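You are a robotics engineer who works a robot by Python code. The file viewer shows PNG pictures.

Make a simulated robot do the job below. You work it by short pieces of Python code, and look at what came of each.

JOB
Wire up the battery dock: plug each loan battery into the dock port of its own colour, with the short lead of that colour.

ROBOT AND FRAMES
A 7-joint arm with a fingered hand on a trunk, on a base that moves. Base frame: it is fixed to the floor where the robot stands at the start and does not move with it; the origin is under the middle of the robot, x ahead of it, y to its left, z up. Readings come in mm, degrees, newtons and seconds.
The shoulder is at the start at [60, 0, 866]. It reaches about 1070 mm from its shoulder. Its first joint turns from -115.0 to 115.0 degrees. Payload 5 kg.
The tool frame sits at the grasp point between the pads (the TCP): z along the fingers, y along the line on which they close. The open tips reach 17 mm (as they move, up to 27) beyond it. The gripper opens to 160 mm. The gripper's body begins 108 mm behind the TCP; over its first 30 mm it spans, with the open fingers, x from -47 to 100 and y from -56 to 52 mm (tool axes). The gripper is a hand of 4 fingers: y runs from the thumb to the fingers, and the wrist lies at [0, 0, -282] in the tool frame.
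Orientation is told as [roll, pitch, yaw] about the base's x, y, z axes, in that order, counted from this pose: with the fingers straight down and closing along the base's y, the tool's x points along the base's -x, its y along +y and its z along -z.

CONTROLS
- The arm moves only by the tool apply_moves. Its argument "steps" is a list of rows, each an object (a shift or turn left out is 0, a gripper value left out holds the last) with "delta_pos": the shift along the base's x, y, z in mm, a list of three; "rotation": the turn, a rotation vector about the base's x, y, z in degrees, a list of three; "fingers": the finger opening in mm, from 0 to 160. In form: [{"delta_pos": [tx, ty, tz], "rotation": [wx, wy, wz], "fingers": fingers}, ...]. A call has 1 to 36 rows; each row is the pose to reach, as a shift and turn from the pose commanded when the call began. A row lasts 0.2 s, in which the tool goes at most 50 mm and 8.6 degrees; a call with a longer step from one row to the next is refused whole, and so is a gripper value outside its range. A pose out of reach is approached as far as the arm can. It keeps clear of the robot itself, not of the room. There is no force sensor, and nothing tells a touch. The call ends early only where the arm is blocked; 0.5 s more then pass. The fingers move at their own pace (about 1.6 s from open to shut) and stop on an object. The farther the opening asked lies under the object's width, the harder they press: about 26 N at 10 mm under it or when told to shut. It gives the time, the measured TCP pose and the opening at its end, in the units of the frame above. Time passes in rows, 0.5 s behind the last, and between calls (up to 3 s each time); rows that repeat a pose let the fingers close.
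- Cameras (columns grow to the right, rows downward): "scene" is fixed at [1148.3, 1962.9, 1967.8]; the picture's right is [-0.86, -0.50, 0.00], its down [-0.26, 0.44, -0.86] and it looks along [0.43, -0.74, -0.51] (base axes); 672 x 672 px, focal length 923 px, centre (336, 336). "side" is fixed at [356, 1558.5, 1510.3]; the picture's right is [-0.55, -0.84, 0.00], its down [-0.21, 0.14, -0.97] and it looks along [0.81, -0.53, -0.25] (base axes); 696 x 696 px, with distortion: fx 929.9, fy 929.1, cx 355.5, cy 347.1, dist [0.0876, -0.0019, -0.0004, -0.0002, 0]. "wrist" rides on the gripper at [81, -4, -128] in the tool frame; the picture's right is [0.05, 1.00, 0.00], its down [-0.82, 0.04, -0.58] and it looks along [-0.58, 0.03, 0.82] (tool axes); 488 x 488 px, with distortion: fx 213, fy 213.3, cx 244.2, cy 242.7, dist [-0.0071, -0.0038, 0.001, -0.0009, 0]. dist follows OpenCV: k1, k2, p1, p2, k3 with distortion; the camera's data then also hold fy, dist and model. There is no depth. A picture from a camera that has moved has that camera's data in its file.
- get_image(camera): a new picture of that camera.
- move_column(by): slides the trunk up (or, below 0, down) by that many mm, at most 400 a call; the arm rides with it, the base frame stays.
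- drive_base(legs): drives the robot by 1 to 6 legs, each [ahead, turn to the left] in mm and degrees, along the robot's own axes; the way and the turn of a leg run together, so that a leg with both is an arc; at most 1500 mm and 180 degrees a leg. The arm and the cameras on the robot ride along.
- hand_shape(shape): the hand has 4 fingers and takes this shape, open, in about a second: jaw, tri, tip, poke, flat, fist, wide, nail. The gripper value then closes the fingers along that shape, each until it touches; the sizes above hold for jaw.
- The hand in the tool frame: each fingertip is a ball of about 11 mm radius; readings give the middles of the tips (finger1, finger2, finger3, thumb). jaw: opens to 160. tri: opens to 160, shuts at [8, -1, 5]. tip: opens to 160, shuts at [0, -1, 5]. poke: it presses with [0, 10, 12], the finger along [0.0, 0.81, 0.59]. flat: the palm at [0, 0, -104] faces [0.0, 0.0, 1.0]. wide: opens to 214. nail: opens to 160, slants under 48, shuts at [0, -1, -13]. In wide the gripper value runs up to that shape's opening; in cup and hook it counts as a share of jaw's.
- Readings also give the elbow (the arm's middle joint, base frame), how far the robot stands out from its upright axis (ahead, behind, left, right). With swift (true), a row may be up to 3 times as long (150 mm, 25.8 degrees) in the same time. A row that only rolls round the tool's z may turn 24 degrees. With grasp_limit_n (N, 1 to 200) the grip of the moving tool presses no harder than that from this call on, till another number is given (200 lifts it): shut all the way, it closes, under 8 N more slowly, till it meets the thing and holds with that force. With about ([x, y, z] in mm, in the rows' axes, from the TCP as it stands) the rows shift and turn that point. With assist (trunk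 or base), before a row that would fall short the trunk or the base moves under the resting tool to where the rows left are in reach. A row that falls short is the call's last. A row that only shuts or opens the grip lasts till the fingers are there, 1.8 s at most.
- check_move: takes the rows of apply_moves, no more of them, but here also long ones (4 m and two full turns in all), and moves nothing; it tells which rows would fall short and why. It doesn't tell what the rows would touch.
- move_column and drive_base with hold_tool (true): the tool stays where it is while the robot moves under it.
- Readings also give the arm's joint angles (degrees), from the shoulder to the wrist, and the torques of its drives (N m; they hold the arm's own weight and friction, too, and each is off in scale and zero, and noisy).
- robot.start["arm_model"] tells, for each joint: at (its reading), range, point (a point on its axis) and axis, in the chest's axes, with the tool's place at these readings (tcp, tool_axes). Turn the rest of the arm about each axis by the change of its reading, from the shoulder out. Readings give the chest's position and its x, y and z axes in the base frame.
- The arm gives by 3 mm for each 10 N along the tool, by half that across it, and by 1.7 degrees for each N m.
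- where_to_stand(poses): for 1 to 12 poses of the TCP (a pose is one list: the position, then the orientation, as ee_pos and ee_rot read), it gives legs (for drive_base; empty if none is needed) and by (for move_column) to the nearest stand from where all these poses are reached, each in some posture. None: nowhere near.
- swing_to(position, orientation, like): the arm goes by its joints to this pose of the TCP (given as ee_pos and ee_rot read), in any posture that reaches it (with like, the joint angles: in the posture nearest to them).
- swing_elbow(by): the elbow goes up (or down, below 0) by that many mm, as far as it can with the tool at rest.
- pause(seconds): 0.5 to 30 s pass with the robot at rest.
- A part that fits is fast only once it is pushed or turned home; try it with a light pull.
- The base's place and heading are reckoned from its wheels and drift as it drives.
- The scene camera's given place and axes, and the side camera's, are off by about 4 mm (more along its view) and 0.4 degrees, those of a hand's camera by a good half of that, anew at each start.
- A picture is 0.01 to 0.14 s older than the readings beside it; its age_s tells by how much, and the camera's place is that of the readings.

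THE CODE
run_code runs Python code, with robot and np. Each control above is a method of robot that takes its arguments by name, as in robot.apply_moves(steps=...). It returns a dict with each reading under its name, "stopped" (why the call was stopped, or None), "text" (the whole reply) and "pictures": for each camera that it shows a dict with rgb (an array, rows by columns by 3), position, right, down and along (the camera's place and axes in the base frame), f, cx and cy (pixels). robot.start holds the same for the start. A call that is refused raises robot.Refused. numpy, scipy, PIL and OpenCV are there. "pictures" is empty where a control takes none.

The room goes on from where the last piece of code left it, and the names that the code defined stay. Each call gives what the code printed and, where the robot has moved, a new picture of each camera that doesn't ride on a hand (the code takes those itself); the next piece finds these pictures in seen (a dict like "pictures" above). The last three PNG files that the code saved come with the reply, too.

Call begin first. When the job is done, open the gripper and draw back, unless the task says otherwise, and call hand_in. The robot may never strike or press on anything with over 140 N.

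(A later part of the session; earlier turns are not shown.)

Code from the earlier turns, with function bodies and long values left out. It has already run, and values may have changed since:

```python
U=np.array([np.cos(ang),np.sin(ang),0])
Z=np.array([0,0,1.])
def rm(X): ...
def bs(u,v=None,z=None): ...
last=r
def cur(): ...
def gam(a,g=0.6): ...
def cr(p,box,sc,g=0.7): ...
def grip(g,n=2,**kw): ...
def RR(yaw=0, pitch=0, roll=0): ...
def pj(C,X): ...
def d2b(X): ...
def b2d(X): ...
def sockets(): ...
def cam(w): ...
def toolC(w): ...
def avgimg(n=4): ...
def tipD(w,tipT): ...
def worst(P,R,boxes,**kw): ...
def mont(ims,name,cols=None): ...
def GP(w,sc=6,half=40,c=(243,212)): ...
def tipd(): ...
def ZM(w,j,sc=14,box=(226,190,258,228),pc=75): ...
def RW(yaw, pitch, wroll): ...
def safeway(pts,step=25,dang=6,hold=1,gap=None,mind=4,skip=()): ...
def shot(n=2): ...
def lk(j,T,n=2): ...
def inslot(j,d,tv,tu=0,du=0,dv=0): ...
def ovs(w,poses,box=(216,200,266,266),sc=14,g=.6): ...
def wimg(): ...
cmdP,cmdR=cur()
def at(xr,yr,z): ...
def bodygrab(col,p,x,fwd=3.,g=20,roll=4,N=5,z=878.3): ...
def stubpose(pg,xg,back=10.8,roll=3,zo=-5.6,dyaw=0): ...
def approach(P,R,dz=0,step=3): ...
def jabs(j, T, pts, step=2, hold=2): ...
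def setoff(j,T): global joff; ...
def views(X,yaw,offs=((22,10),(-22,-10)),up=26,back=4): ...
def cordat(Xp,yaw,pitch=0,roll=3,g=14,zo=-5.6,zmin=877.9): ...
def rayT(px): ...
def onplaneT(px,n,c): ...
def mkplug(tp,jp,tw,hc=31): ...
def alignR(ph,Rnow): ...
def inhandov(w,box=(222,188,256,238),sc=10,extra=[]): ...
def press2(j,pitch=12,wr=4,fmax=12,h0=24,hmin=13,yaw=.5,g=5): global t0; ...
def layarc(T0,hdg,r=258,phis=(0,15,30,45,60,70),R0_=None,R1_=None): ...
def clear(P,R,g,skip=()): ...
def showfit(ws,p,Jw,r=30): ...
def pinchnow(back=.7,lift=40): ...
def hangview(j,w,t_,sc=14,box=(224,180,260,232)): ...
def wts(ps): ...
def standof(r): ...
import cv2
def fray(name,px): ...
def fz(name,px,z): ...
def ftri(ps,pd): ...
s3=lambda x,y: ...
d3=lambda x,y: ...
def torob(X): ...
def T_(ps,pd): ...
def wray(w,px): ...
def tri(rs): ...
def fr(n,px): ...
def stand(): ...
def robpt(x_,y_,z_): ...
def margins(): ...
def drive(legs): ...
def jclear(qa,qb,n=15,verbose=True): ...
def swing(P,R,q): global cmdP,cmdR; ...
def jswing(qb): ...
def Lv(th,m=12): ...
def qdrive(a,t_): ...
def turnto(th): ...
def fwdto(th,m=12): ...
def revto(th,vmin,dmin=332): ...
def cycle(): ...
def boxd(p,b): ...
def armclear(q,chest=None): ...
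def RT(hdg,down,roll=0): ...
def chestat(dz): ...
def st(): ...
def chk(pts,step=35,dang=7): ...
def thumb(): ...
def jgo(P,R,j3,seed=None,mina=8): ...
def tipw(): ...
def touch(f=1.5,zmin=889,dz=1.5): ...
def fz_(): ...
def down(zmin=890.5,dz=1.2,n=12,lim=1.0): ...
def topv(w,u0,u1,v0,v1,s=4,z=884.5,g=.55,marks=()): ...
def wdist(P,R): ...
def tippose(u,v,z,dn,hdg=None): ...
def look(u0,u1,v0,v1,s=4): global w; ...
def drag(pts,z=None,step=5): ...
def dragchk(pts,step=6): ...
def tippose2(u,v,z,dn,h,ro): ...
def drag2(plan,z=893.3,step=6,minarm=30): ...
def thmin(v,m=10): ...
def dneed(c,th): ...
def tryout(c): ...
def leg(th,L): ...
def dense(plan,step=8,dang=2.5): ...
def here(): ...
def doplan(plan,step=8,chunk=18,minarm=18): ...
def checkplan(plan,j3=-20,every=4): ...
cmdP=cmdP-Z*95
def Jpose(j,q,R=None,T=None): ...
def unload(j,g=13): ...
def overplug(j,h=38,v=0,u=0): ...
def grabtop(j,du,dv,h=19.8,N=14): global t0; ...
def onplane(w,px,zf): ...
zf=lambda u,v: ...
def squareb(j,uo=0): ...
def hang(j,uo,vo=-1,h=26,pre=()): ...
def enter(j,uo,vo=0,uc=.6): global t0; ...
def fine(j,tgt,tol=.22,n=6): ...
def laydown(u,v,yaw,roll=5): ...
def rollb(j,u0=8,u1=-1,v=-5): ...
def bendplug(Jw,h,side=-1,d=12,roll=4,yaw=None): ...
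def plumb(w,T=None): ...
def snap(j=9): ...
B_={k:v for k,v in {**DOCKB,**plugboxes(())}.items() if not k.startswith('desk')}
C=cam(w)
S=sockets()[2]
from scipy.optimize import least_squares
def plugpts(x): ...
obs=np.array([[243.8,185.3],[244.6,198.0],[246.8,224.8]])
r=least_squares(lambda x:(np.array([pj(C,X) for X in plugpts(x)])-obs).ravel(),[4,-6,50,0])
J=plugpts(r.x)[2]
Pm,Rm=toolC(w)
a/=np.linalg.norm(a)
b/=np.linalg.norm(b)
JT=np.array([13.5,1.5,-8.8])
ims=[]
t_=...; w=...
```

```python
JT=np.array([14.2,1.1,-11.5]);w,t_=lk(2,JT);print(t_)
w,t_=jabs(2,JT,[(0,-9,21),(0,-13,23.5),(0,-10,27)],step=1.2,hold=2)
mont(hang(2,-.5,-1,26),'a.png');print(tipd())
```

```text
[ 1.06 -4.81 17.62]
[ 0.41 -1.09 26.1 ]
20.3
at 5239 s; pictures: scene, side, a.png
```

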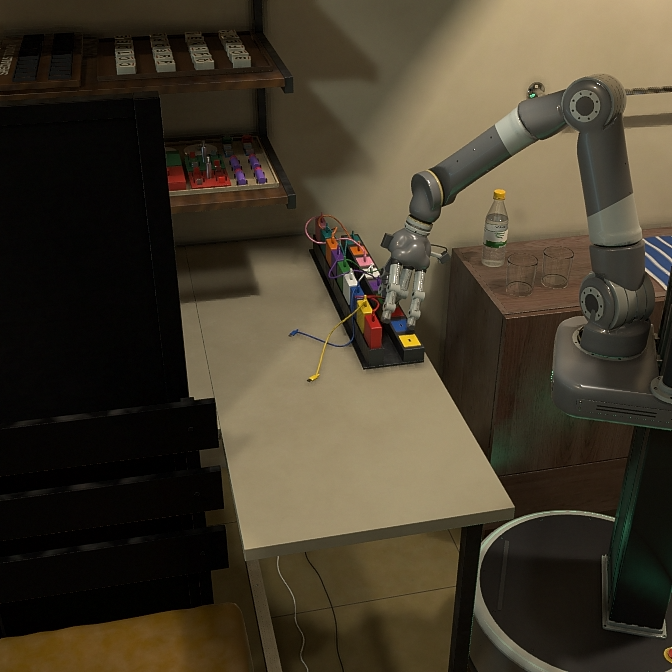

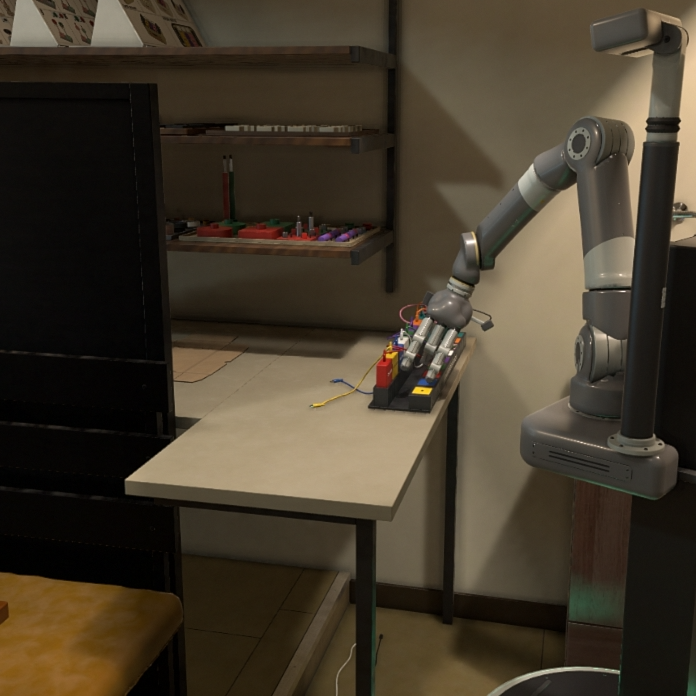

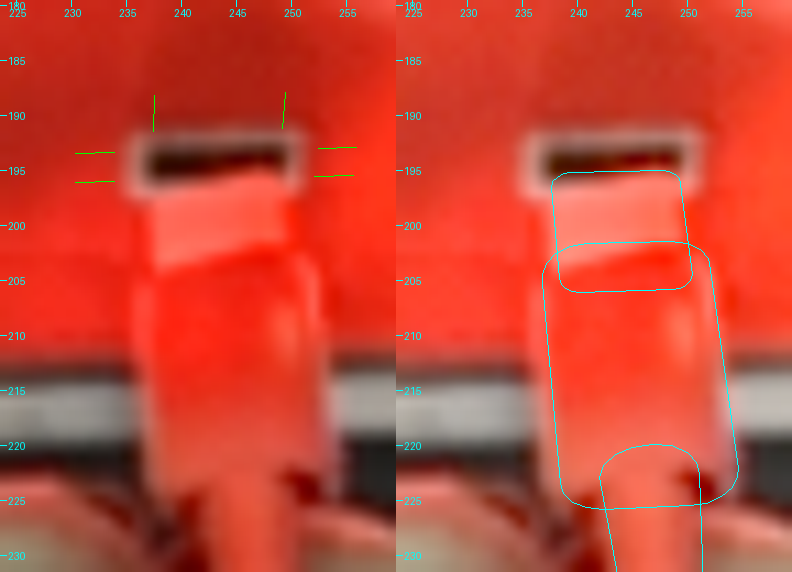

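```python
uo=-.8
w,t_=jabs(2,JT,[(uo,-12,26.5),(uo,-14,23.8),(uo,-6,21.3),(uo,4,18),(uo,9,16.5)],step=1.6,hold=2);print(t_);i0=ZM(w,2,9,(224,180,266,238),pc=85)
w,t_=jabs(2,JT,[(uo,7,19),(uo,3,21.8),(uo,0,23.6),(uo,-.8,25)],step=1.0,hold=3);w=shot(3);t_=tipD(w,JT)-sockets()[2];print(t_)
mont([i0,ZM(w,2,9,(224,180,266,238),pc=85),ovs(w,[inslot(2,23.1-t_[2],0,0,du=0,dv=t_[1])],box=(224,180,266,238),sc=9,g=.6)],'a.png')
```

```text
[-0.32  8.61 15.61]
[-0.47 -0.   24.45]
at 5249 s; pictures: scene, side, a.png
```

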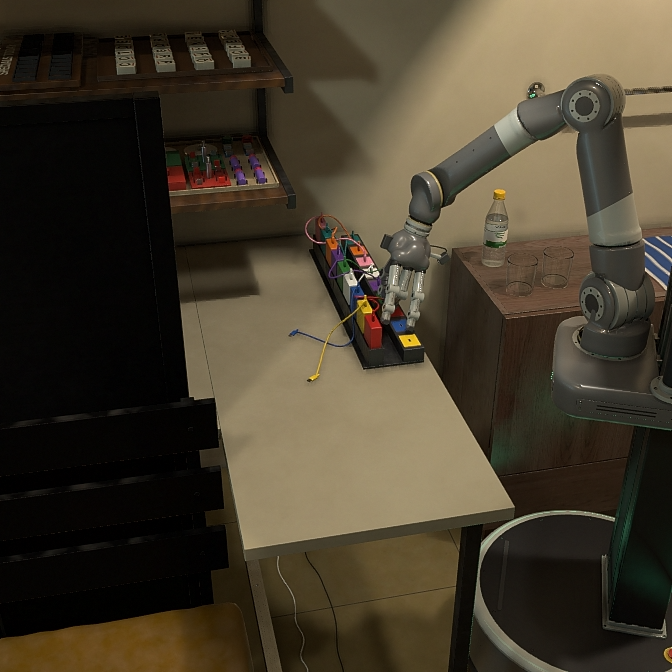

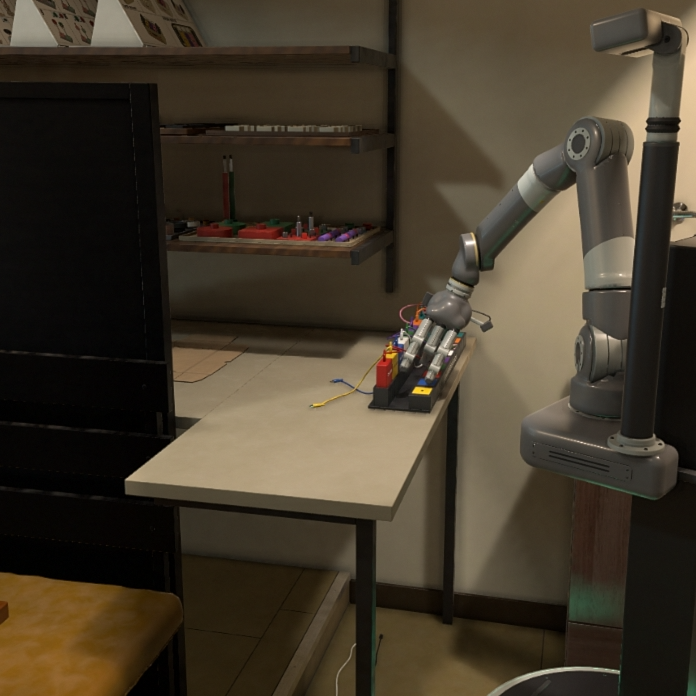

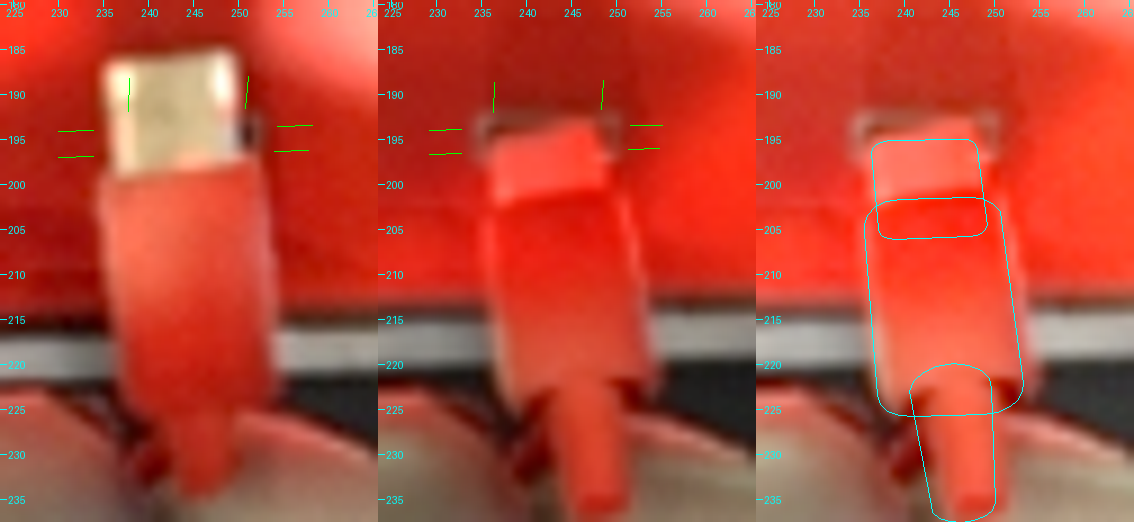

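```python
enter(2,-.6,-.2,uc=.2)
```

```text
[ 0.58 -0.08 22.45]
[ 0.15 -0.43 20.07]
[ 0.11 -0.54 19.34] [-0.19  0.6  -0.41] 20.7
[ 0.21 -0.13 18.08] [-0.31  0.09 -0.08] 20.7
[ 0.34 -0.14 17.33] [-0.07  0.48 -1.28] 20.7
[ 0.48  0.8  15.76] [-0.04  0.22 -0.66] 20.7
at 5256 s; pictures: scene, side, a.png
```

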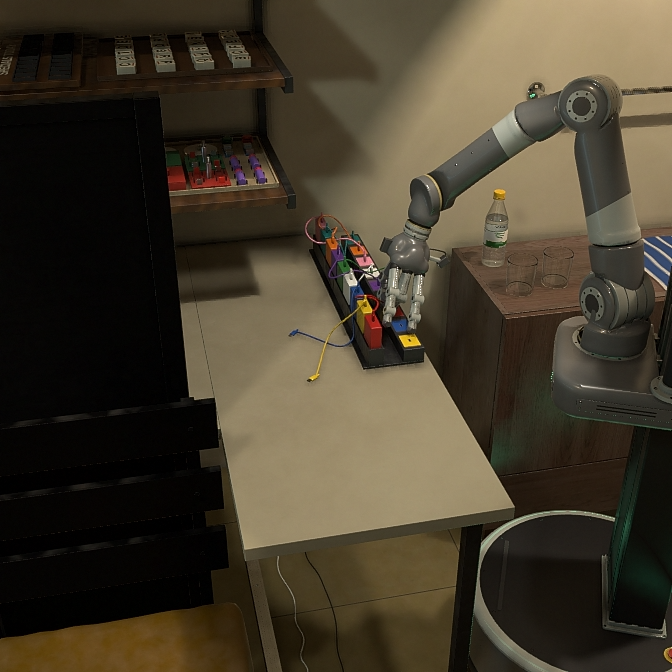

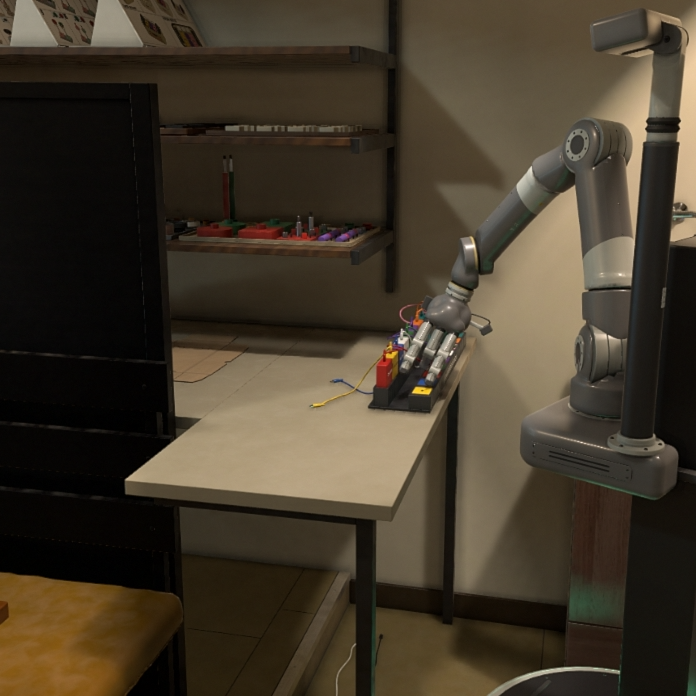

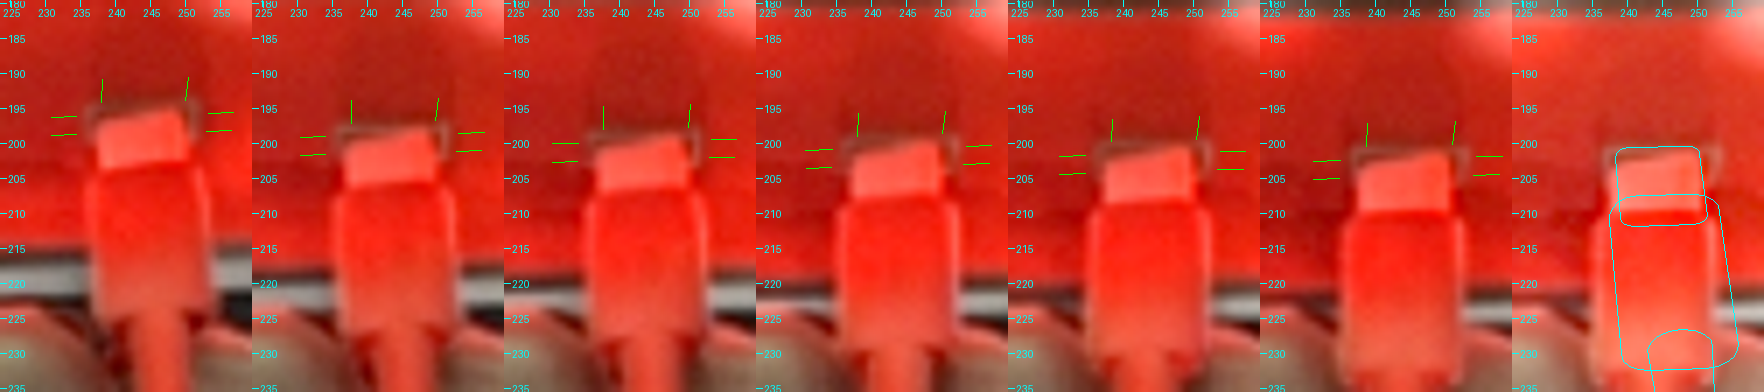

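```python
ims=[]
for q in ([(-.6,1,20),(-.6,1.5,23)],[(-.6,1,24.5)],[(-.6,0,26.3)]):
    w,t_=jabs(2,JT,q,step=1.0,hold=3);w=shot(2);print(t_,tipd());ims.append(ZM(w,2,10,(226,182,264,236),pc=85))
ims.append(ovs(w,[inslot(2,23.1-t_[2],0,0,du=0,dv=t_[1])],box=(226,182,264,236),sc=10,g=.6));mont(ims,'a.png')
```

```text
[ 0.07  0.82 23.02] 20.7
[ 0.03  0.76 24.99] 20.7
[-0.14 -0.16 26.98] 20.7
at 5261 s; pictures: scene, side, a.png
```

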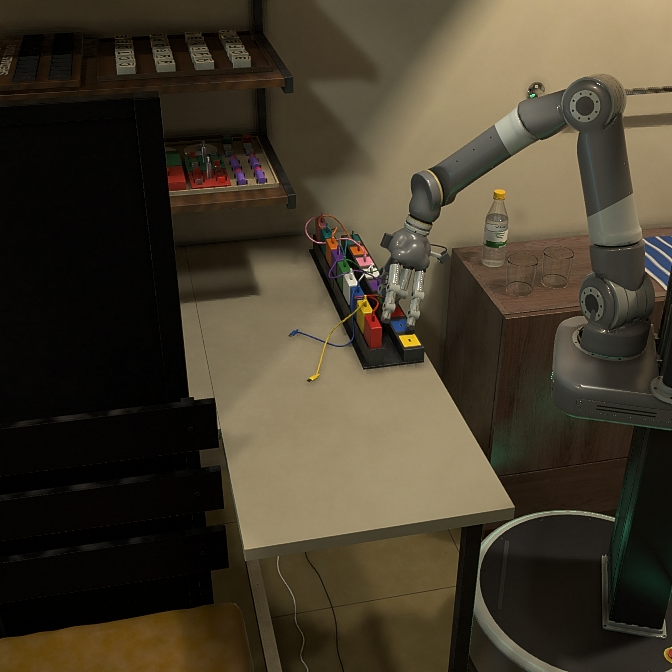

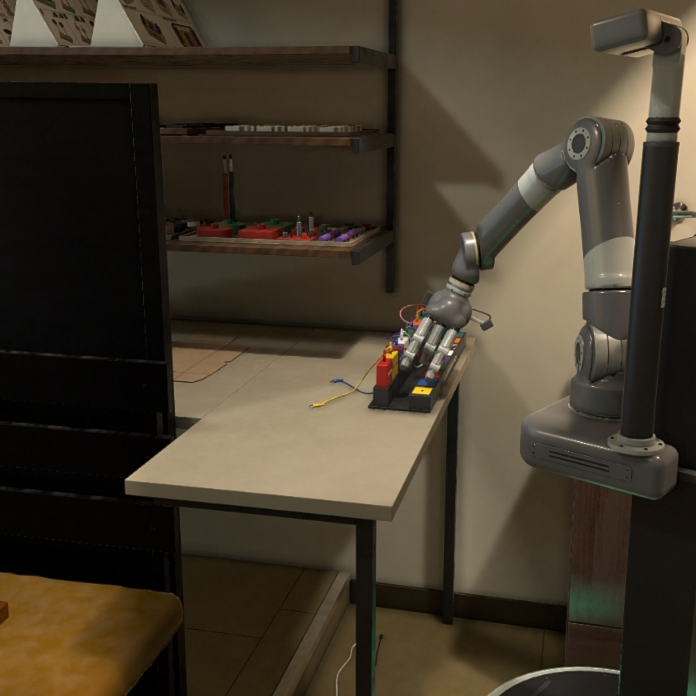

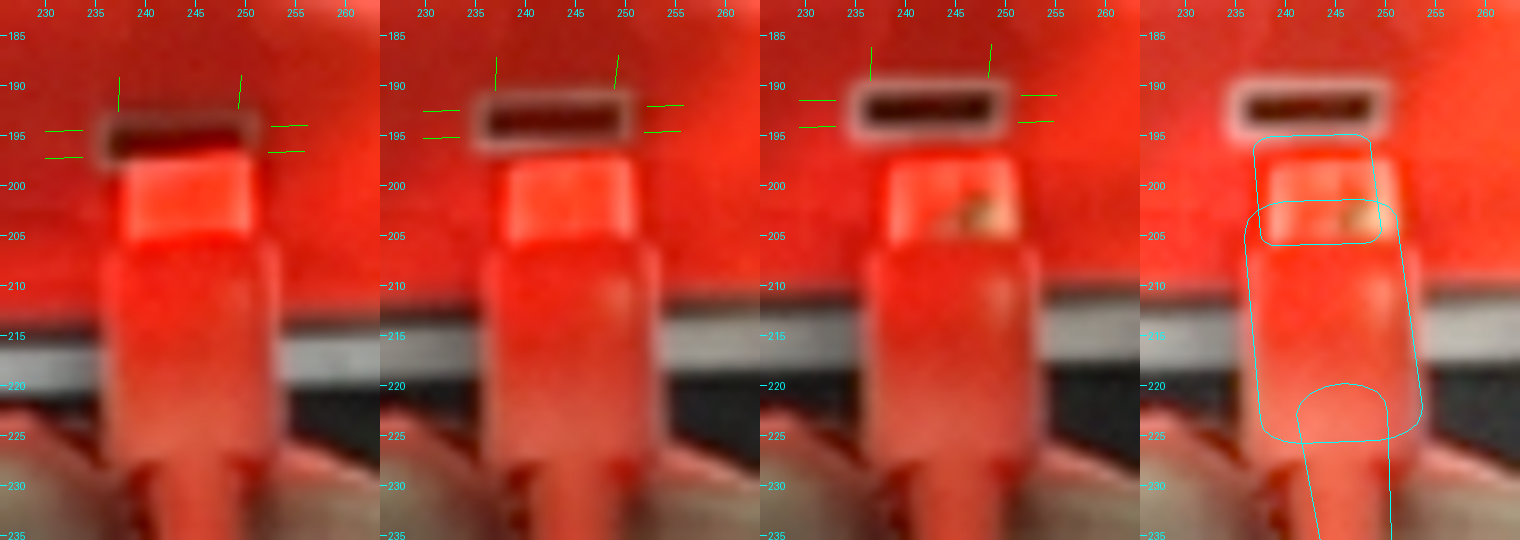

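```python
JT=np.array([13.1,.7,-13.9]);BX=(226,184,264,246);ims=[]
w,t_=jabs(2,JT,[(.5,.2,25.5)],step=1,hold=3);w=shot(2);print(t_);ims.append(ZM(w,2,8,BX,pc=85))
w,t_=jabs(2,JT,[(.5,.2,22.2)],step=.6,hold=2);w=shot(2);print(t_);ims.append(ZM(w,2,8,BX,pc=85))
w,t_=jabs(2,JT,[(-.5,.8,21.2),(-1,0,20)],step=.6,hold=2);w=shot(2);print(t_);ims.append(ZM(w,2,8,BX,pc=85))
ims.append(ovs(w,[inslot(2,1.5,0,0)],box=BX,sc=8,g=.6));mont(ims,'a.png')
```

```text
[ 0.6   0.15 26.06]
[ 1.97  0.17 22.33]
[-0.43 -0.08 20.36]
at 5266 s; pictures: scene, side, a.png
```

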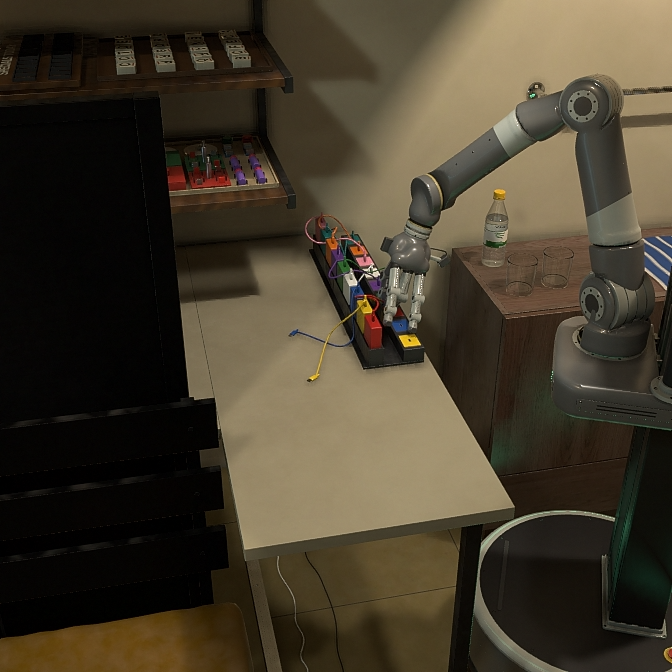

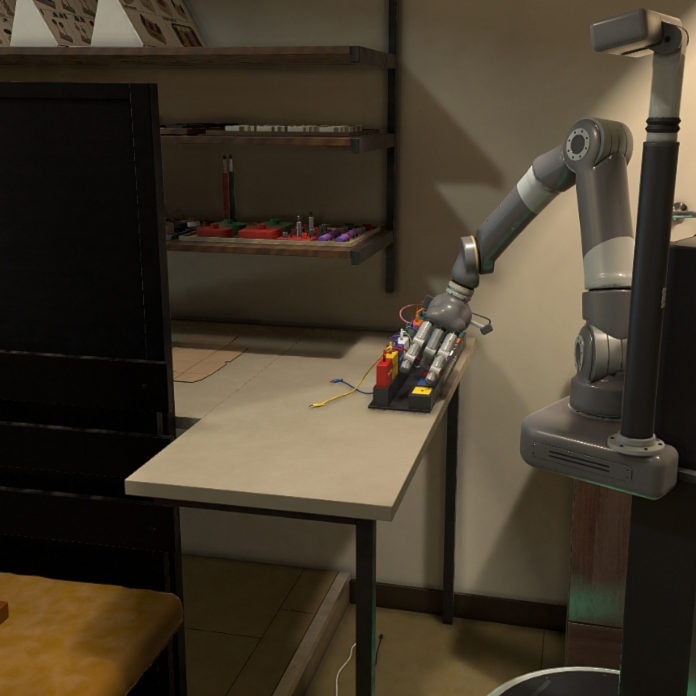

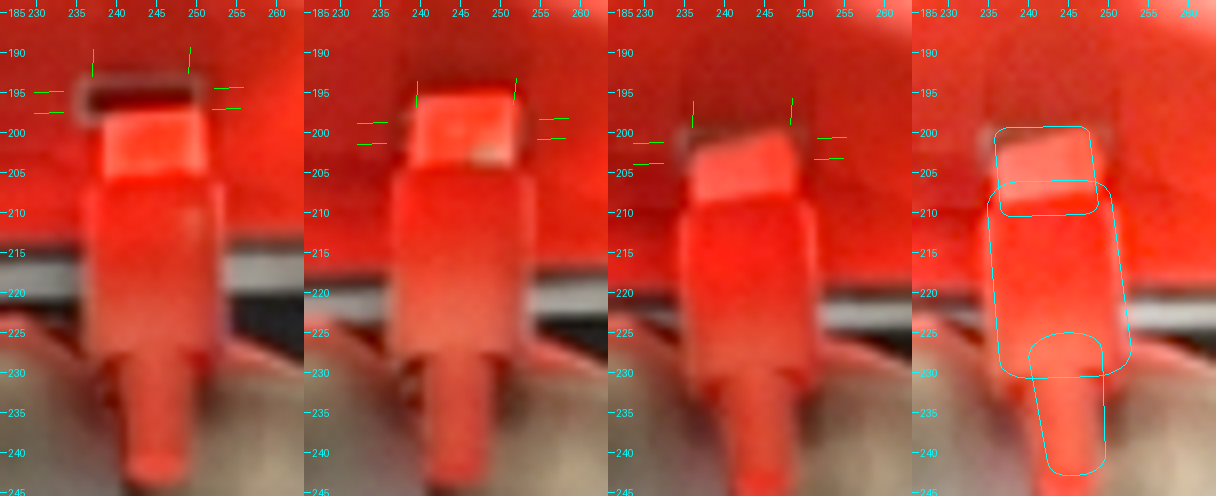

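```python
ims=[]
w,t_=jabs(2,JT,[(-.5,1.5,22.5),(0,2,25)],step=.8,hold=3);w=shot(2);print(t_);ims.append(ZM(w,2,8,BX,pc=85))
w,t_=jabs(2,JT,[(-.2,2,21.8)],step=.6,hold=2);w=shot(2);print(t_);ims.append(ZM(w,2,8,BX,pc=85))
w,t_=jabs(2,JT,[(-.8,1,20.8),(-1.2,0,19.6)],step=.6,hold=2);w=shot(2);print(t_);ims.append(ZM(w,2,8,BX,pc=85))
ims.append(ovs(w,[inslot(2,1.5,0,0)],box=BX,sc=8,g=.6));mont(ims,'a.png')
```

```text
[ 1.13  1.83 24.7 ]
[ 0.23  1.24 21.56]
[-0.11 -0.79 19.63]
at 5273 s; pictures: scene, side, a.png
```

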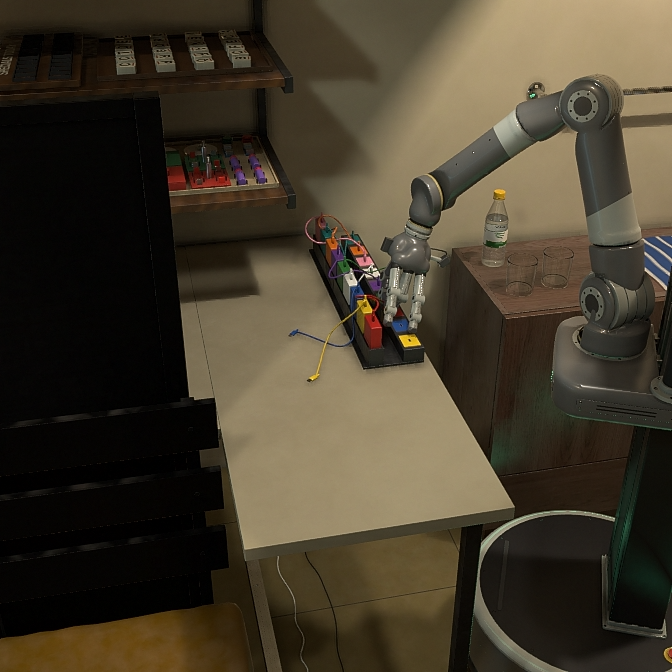

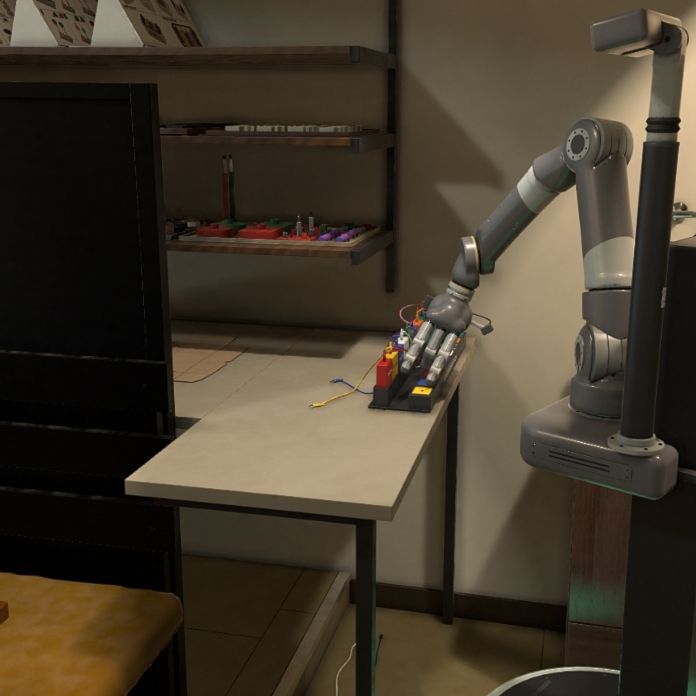

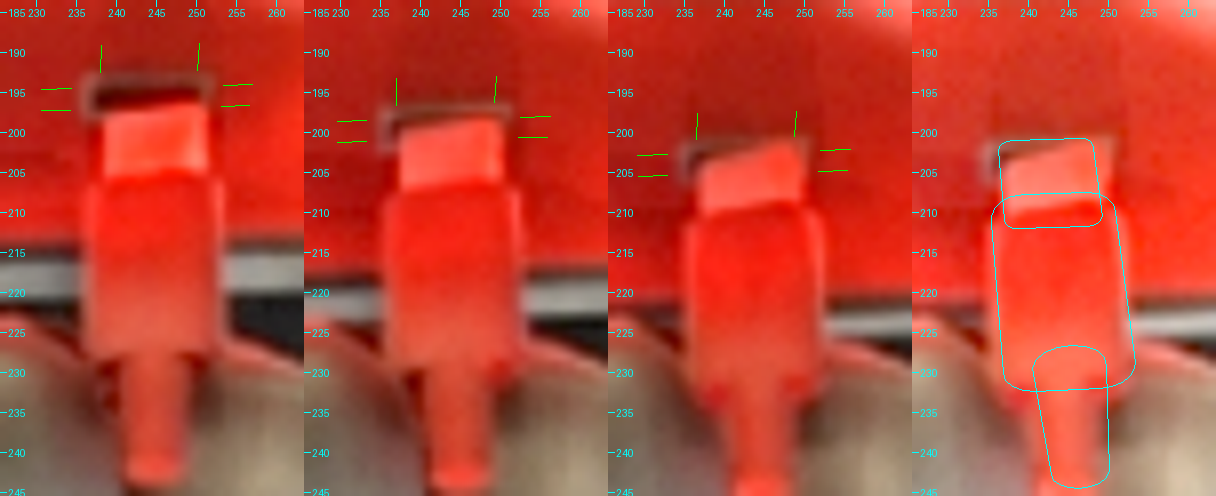

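```python
ims=[]
w,t_=jabs(2,JT,[(0,1.5,23),(.6,3.3,25.3)],step=.8,hold=3);w=shot(2);print(t_);ims.append(ZM(w,2,8,BX,pc=85))
w,t_=jabs(2,JT,[(.6,3.5,22)],step=.6,hold=2);w=shot(2);print(t_);ims.append(ZM(w,2,8,BX,pc=85))
w,t_=jabs(2,JT,[(0,4,20)],step=.6,hold=2);w=shot(2);print(t_);ims.append(ZM(w,2,8,BX,pc=85))
w,t_=jabs(2,JT,[(-.8,1.5,19.8),(-1,.5,19.3)],step=.6,hold=2);w=shot(2);print(t_);ims.append(ZM(w,2,8,BX,pc=85))
ims.append(ovs(w,[inslot(2,1.5,0,0)],box=BX,sc=8,g=.6));mont(ims,'a.png')
```

```text
[ 1.54  3.34 25.03]
[ 1.27  3.48 21.88]
[ 0.31  3.8  19.75]
[-0.43 -0.14 19.41]
at 5281 s; pictures: scene, side, a.png
```

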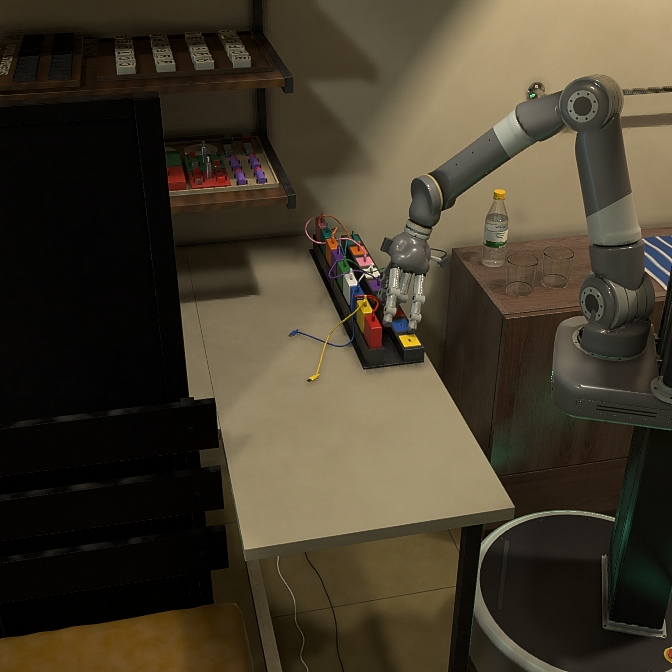

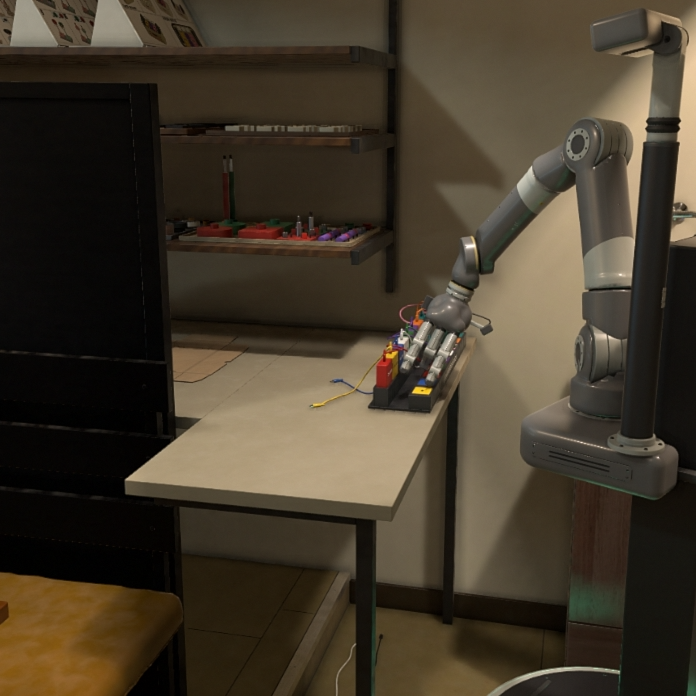

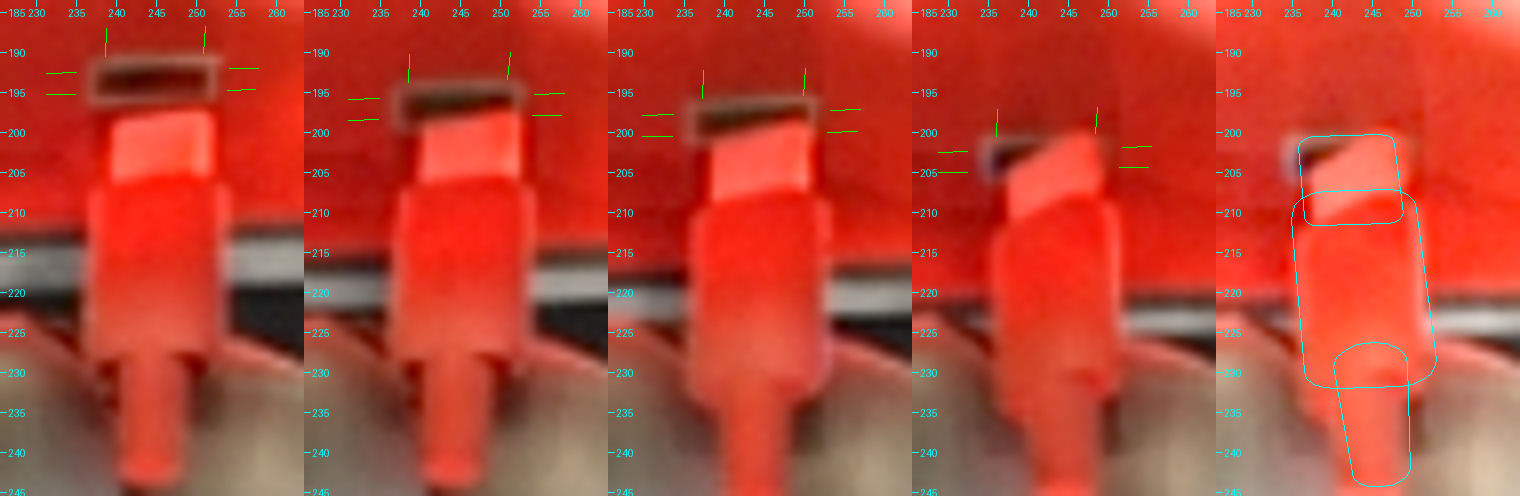

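```python
jabs(2,JT,[(0,0,28)],step=1.5,hold=1)
R_=RW(.5,9,6);P,_=Jpose(2,(0,-13,28),R=R_);safeway([(P+joff,R_)],step=2,dang=2,hold=3);setoff(2,JT);st()
print(last['fingertips'])
uo=0
w,t_=jabs(2,JT,[(uo,-15,24),(uo,-6,21.3),(uo,4,18.5),(uo,9,17)],step=1.6,hold=2);print(t_);i0=ZM(w,2,9,(224,180,266,246),pc=85)
w,t_=jabs(2,JT,[(uo,7,19.5),(uo,4,22),(uo,1.5,24),(uo,1,25.7)],step=1.0,hold=4);w=shot(3);t_=tipD(w,JT)-sockets()[2];print(t_)
mont([i0,ZM(w,2,9,(224,180,266,246),pc=85),ovs(w,[inslot(2,23.1-t_[2],0,0,du=t_[0],dv=t_[1])],box=(224,180,266,246),sc=9,g=.6)],'a.png')
```

```text
min dock ('bar', 5.3, [30, 100, 4]) [1104.57 1636.81  941.01] furn ('bracket', 187.7, [-52, 0, -137]) [1104.35 1623.47  937.79]
joff [-0.81 -1.12  0.28] [  0.47 -13.1   28.48]
[  41.4   16.7   26.7  114.   -10.8   56.2 -149.1] elbow [ 938. 1313. 1429.] arm (np.float64(43.0), 'wrist', 'cords') chest 1070.2
[[29.5, 99.9, 1.7], [-0.3, 5.8, -10.4], [-29.5, 100.2, 0.9], [0.1, -14.6, -14.8]]
[ 0.64  8.59 16.64]
[ 0.22  0.62 26.18]
at 5294 s; pictures: scene, side, a.png
```

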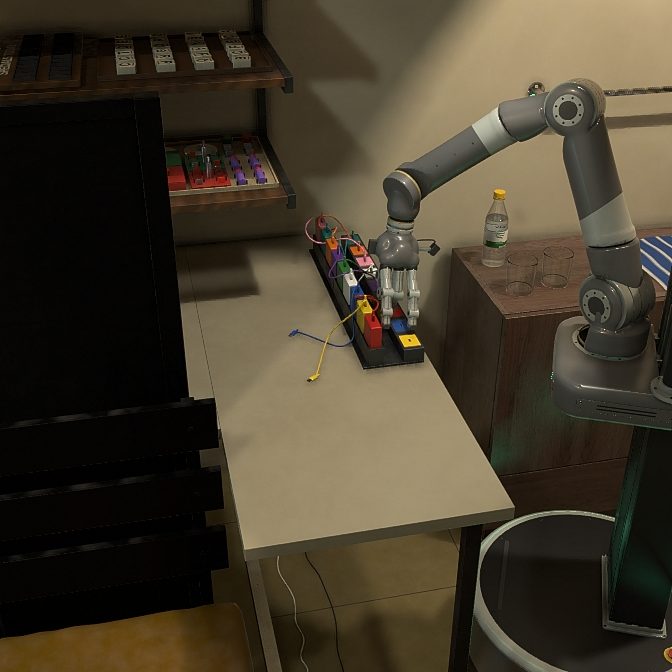

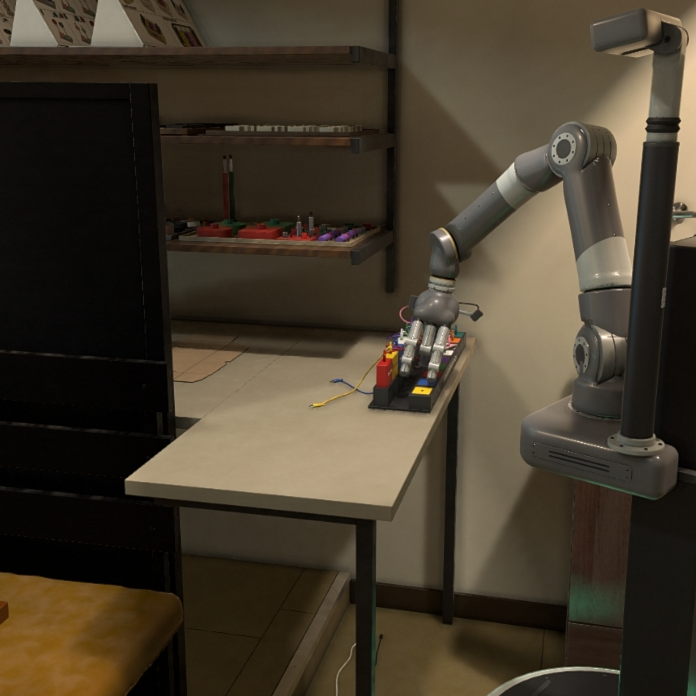

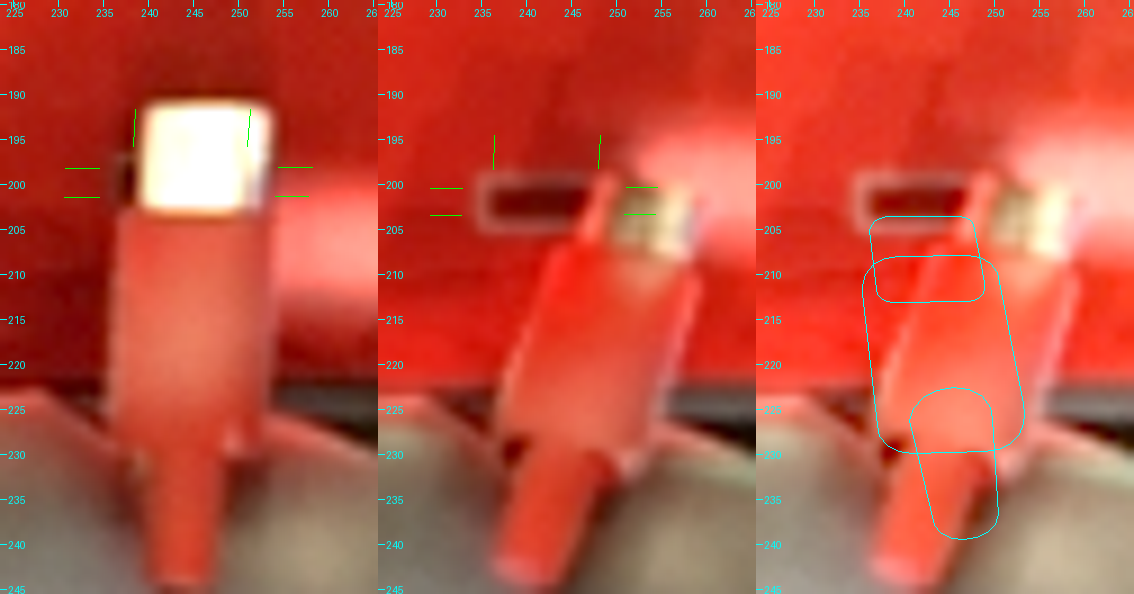

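```python
pts=[(cmdP+Z*25,cmdR),Jpose(2,(-40,0,90),R=RW(.5,12,7)),(bs(990,1650,1040),RR(0,12,8)),(bs(900,1670,1030),RR(-8,10,7)),(bs(858,1700,990),RR(-30,5,5)),(bs(848,1705,935),RR(-43,0,5))]
safeway(pts,step=12,dang=4,hold=3);i0=GP(wimg(),5,48);print(tipd())
i1=laydown(862,1717,-43)
ws=views(bs(860,1712,884.5),-42,offs=((0,8),(0,0)))
mont([i0,i1,topv(ws[0],820,900,1670,1750,s=6,z=885,g=.7),topv(ws[1],820,900,1670,1750,s=6,z=885,g=.7)],'a.png')
```

```text
min dock ('bar', 13.2, [30, 100, 4]) [1103.77 1637.55  943.32] furn ('bracket', 171.0, [-52, 0, -137]) [1103.77 1637.55  959.99]
19.1
min dock ('bats', 11.2, [-20, -26, -125]) [ 862.  1717.   880.3] furn ('chair', 258.7, [-30, 124, -14]) [ 862.  1717.   880.3]
min dock ('bats', 23.0, [0, -62, -47]) [ 862.68 1714.97  910.5 ] furn ('chair', 262.9, [-30, 124, -14]) [ 862.68 1714.97  910.5 ]
min dock ('bats', 23.4, [0, -62, -47]) [ 862.68 1714.97  910.5 ] furn ('chair', 260.5, [-30, 124, -14]) [ 862.68 1714.97  910.5 ]
at 5313 s; pictures: scene, side, a.png
```

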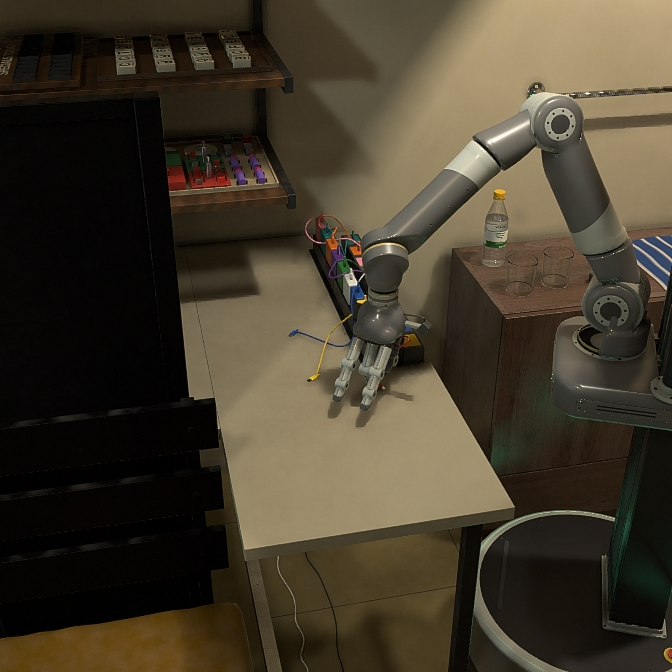

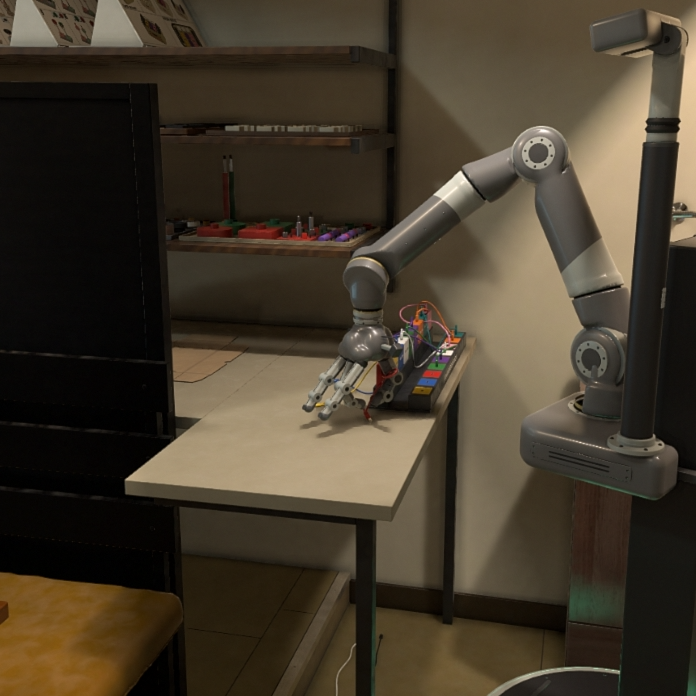

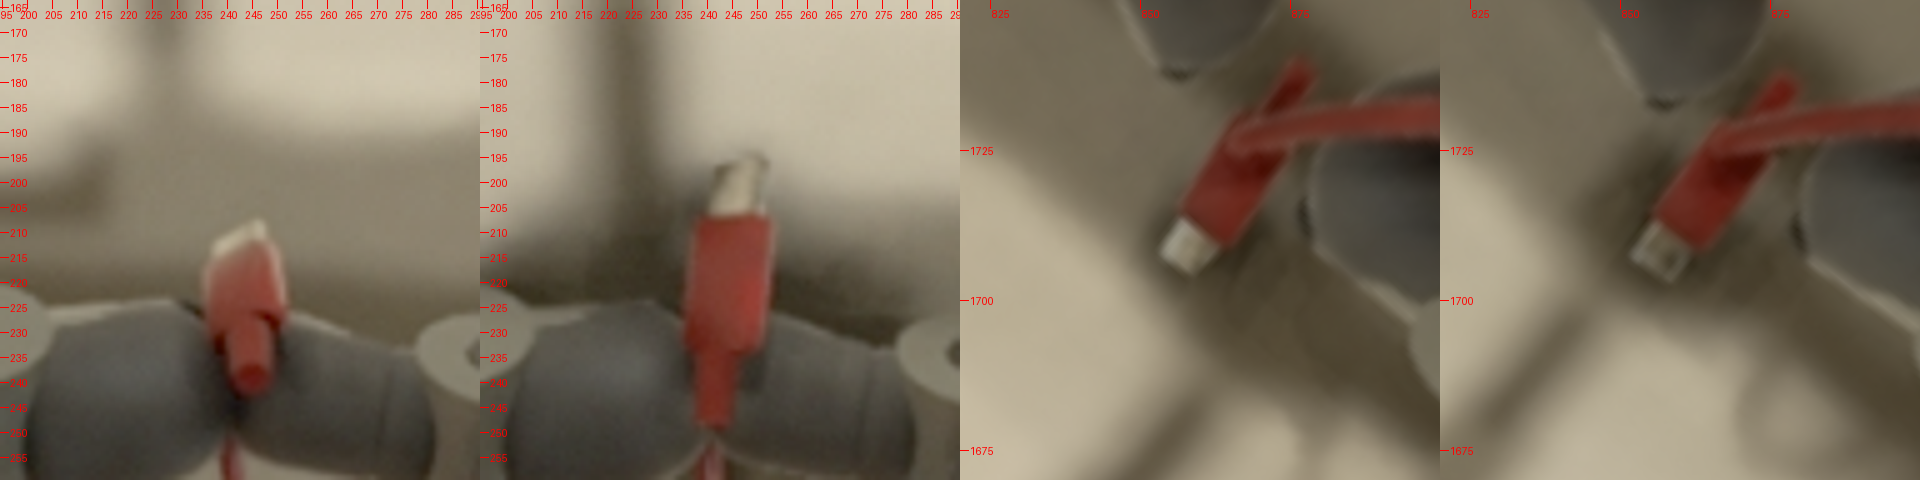

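```python
w=avgimg(4);mont([cv2.resize(gam(w['rgb'],.7),None,fx=2,fy=2),cr(seen['side']['rgb'],(300,330,430,440),7,.6)],'a.png');print(last['fingertips'],rm(cur()[0]))
```

```text
[[30.2, 125.1, -14.3], [-0.3, 17.3, -11.1], [-29.9, 124.3, -15.1], [-0.1, -20.5, -14.2]] [ 861.89 1715.2   909.1 ]
at 5313 s; pictures: a.png
```

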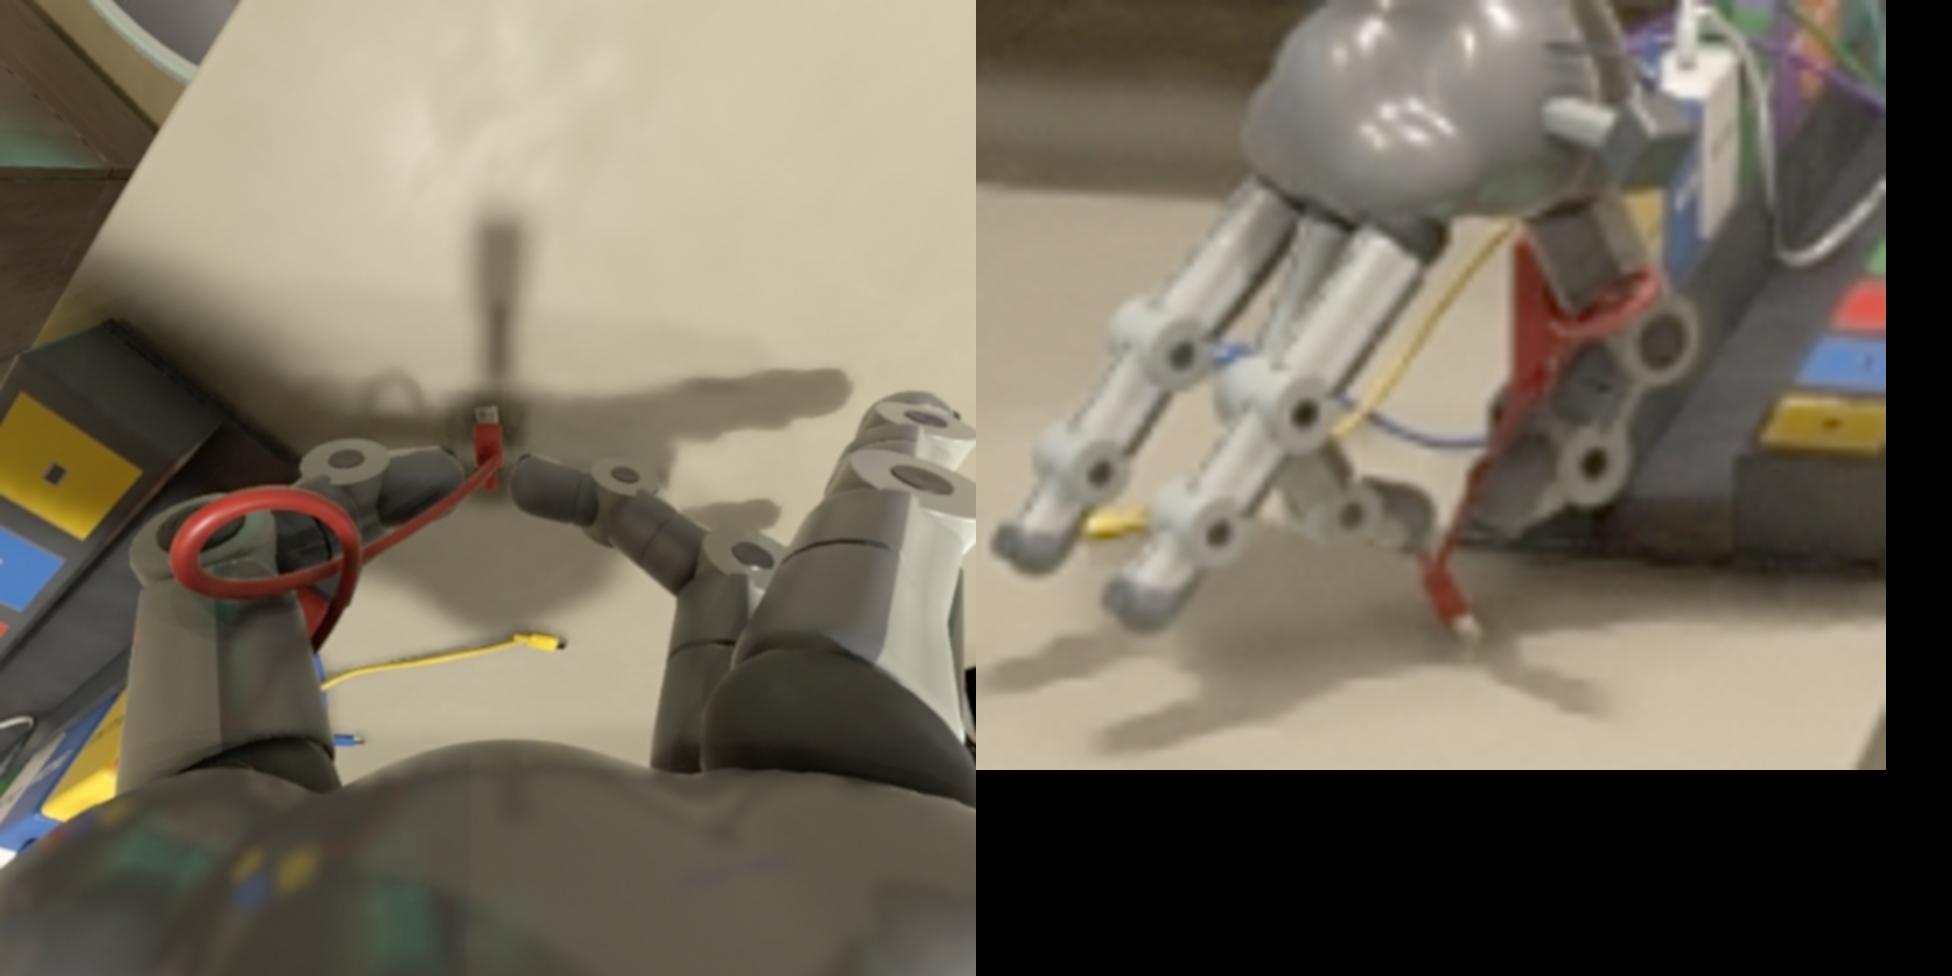

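```python
ims=[]
safeway([(cmdP-U*35+Z*12,cmdR)],step=8,hold=1,gap=14);ims.append(gam(wimg()['rgb'],.7))
print(worst(cmdP,cmdR,B_,gap=80,shut=False,shape='nail'))
grip(80,6);ims.append(gam(wimg()['rgb'],.7))
safeway([(cmdP+Z*45,cmdR)],step=8,hold=2);ims.append(gam(wimg()['rgb'],.7))
mont(ims,'a.png')
```

```text
min dock ('bats', 30.0, [0, -62, -47]) [ 855.68 1714.97  912.9 ] furn ('chair', 258.8, [-30, 124, -14]) [ 834.68 1714.97  920.1 ]
('bats', 51.5, [0, -71, -49])
min dock ('bats', 51.5, [0, -71, -49]) [ 827.68 1714.97  930.  ] furn ('chair', 258.8, [-30, 124, -14]) [ 827.68 1714.97  930.  ]
at 5319 s; pictures: scene, side, a.png
```

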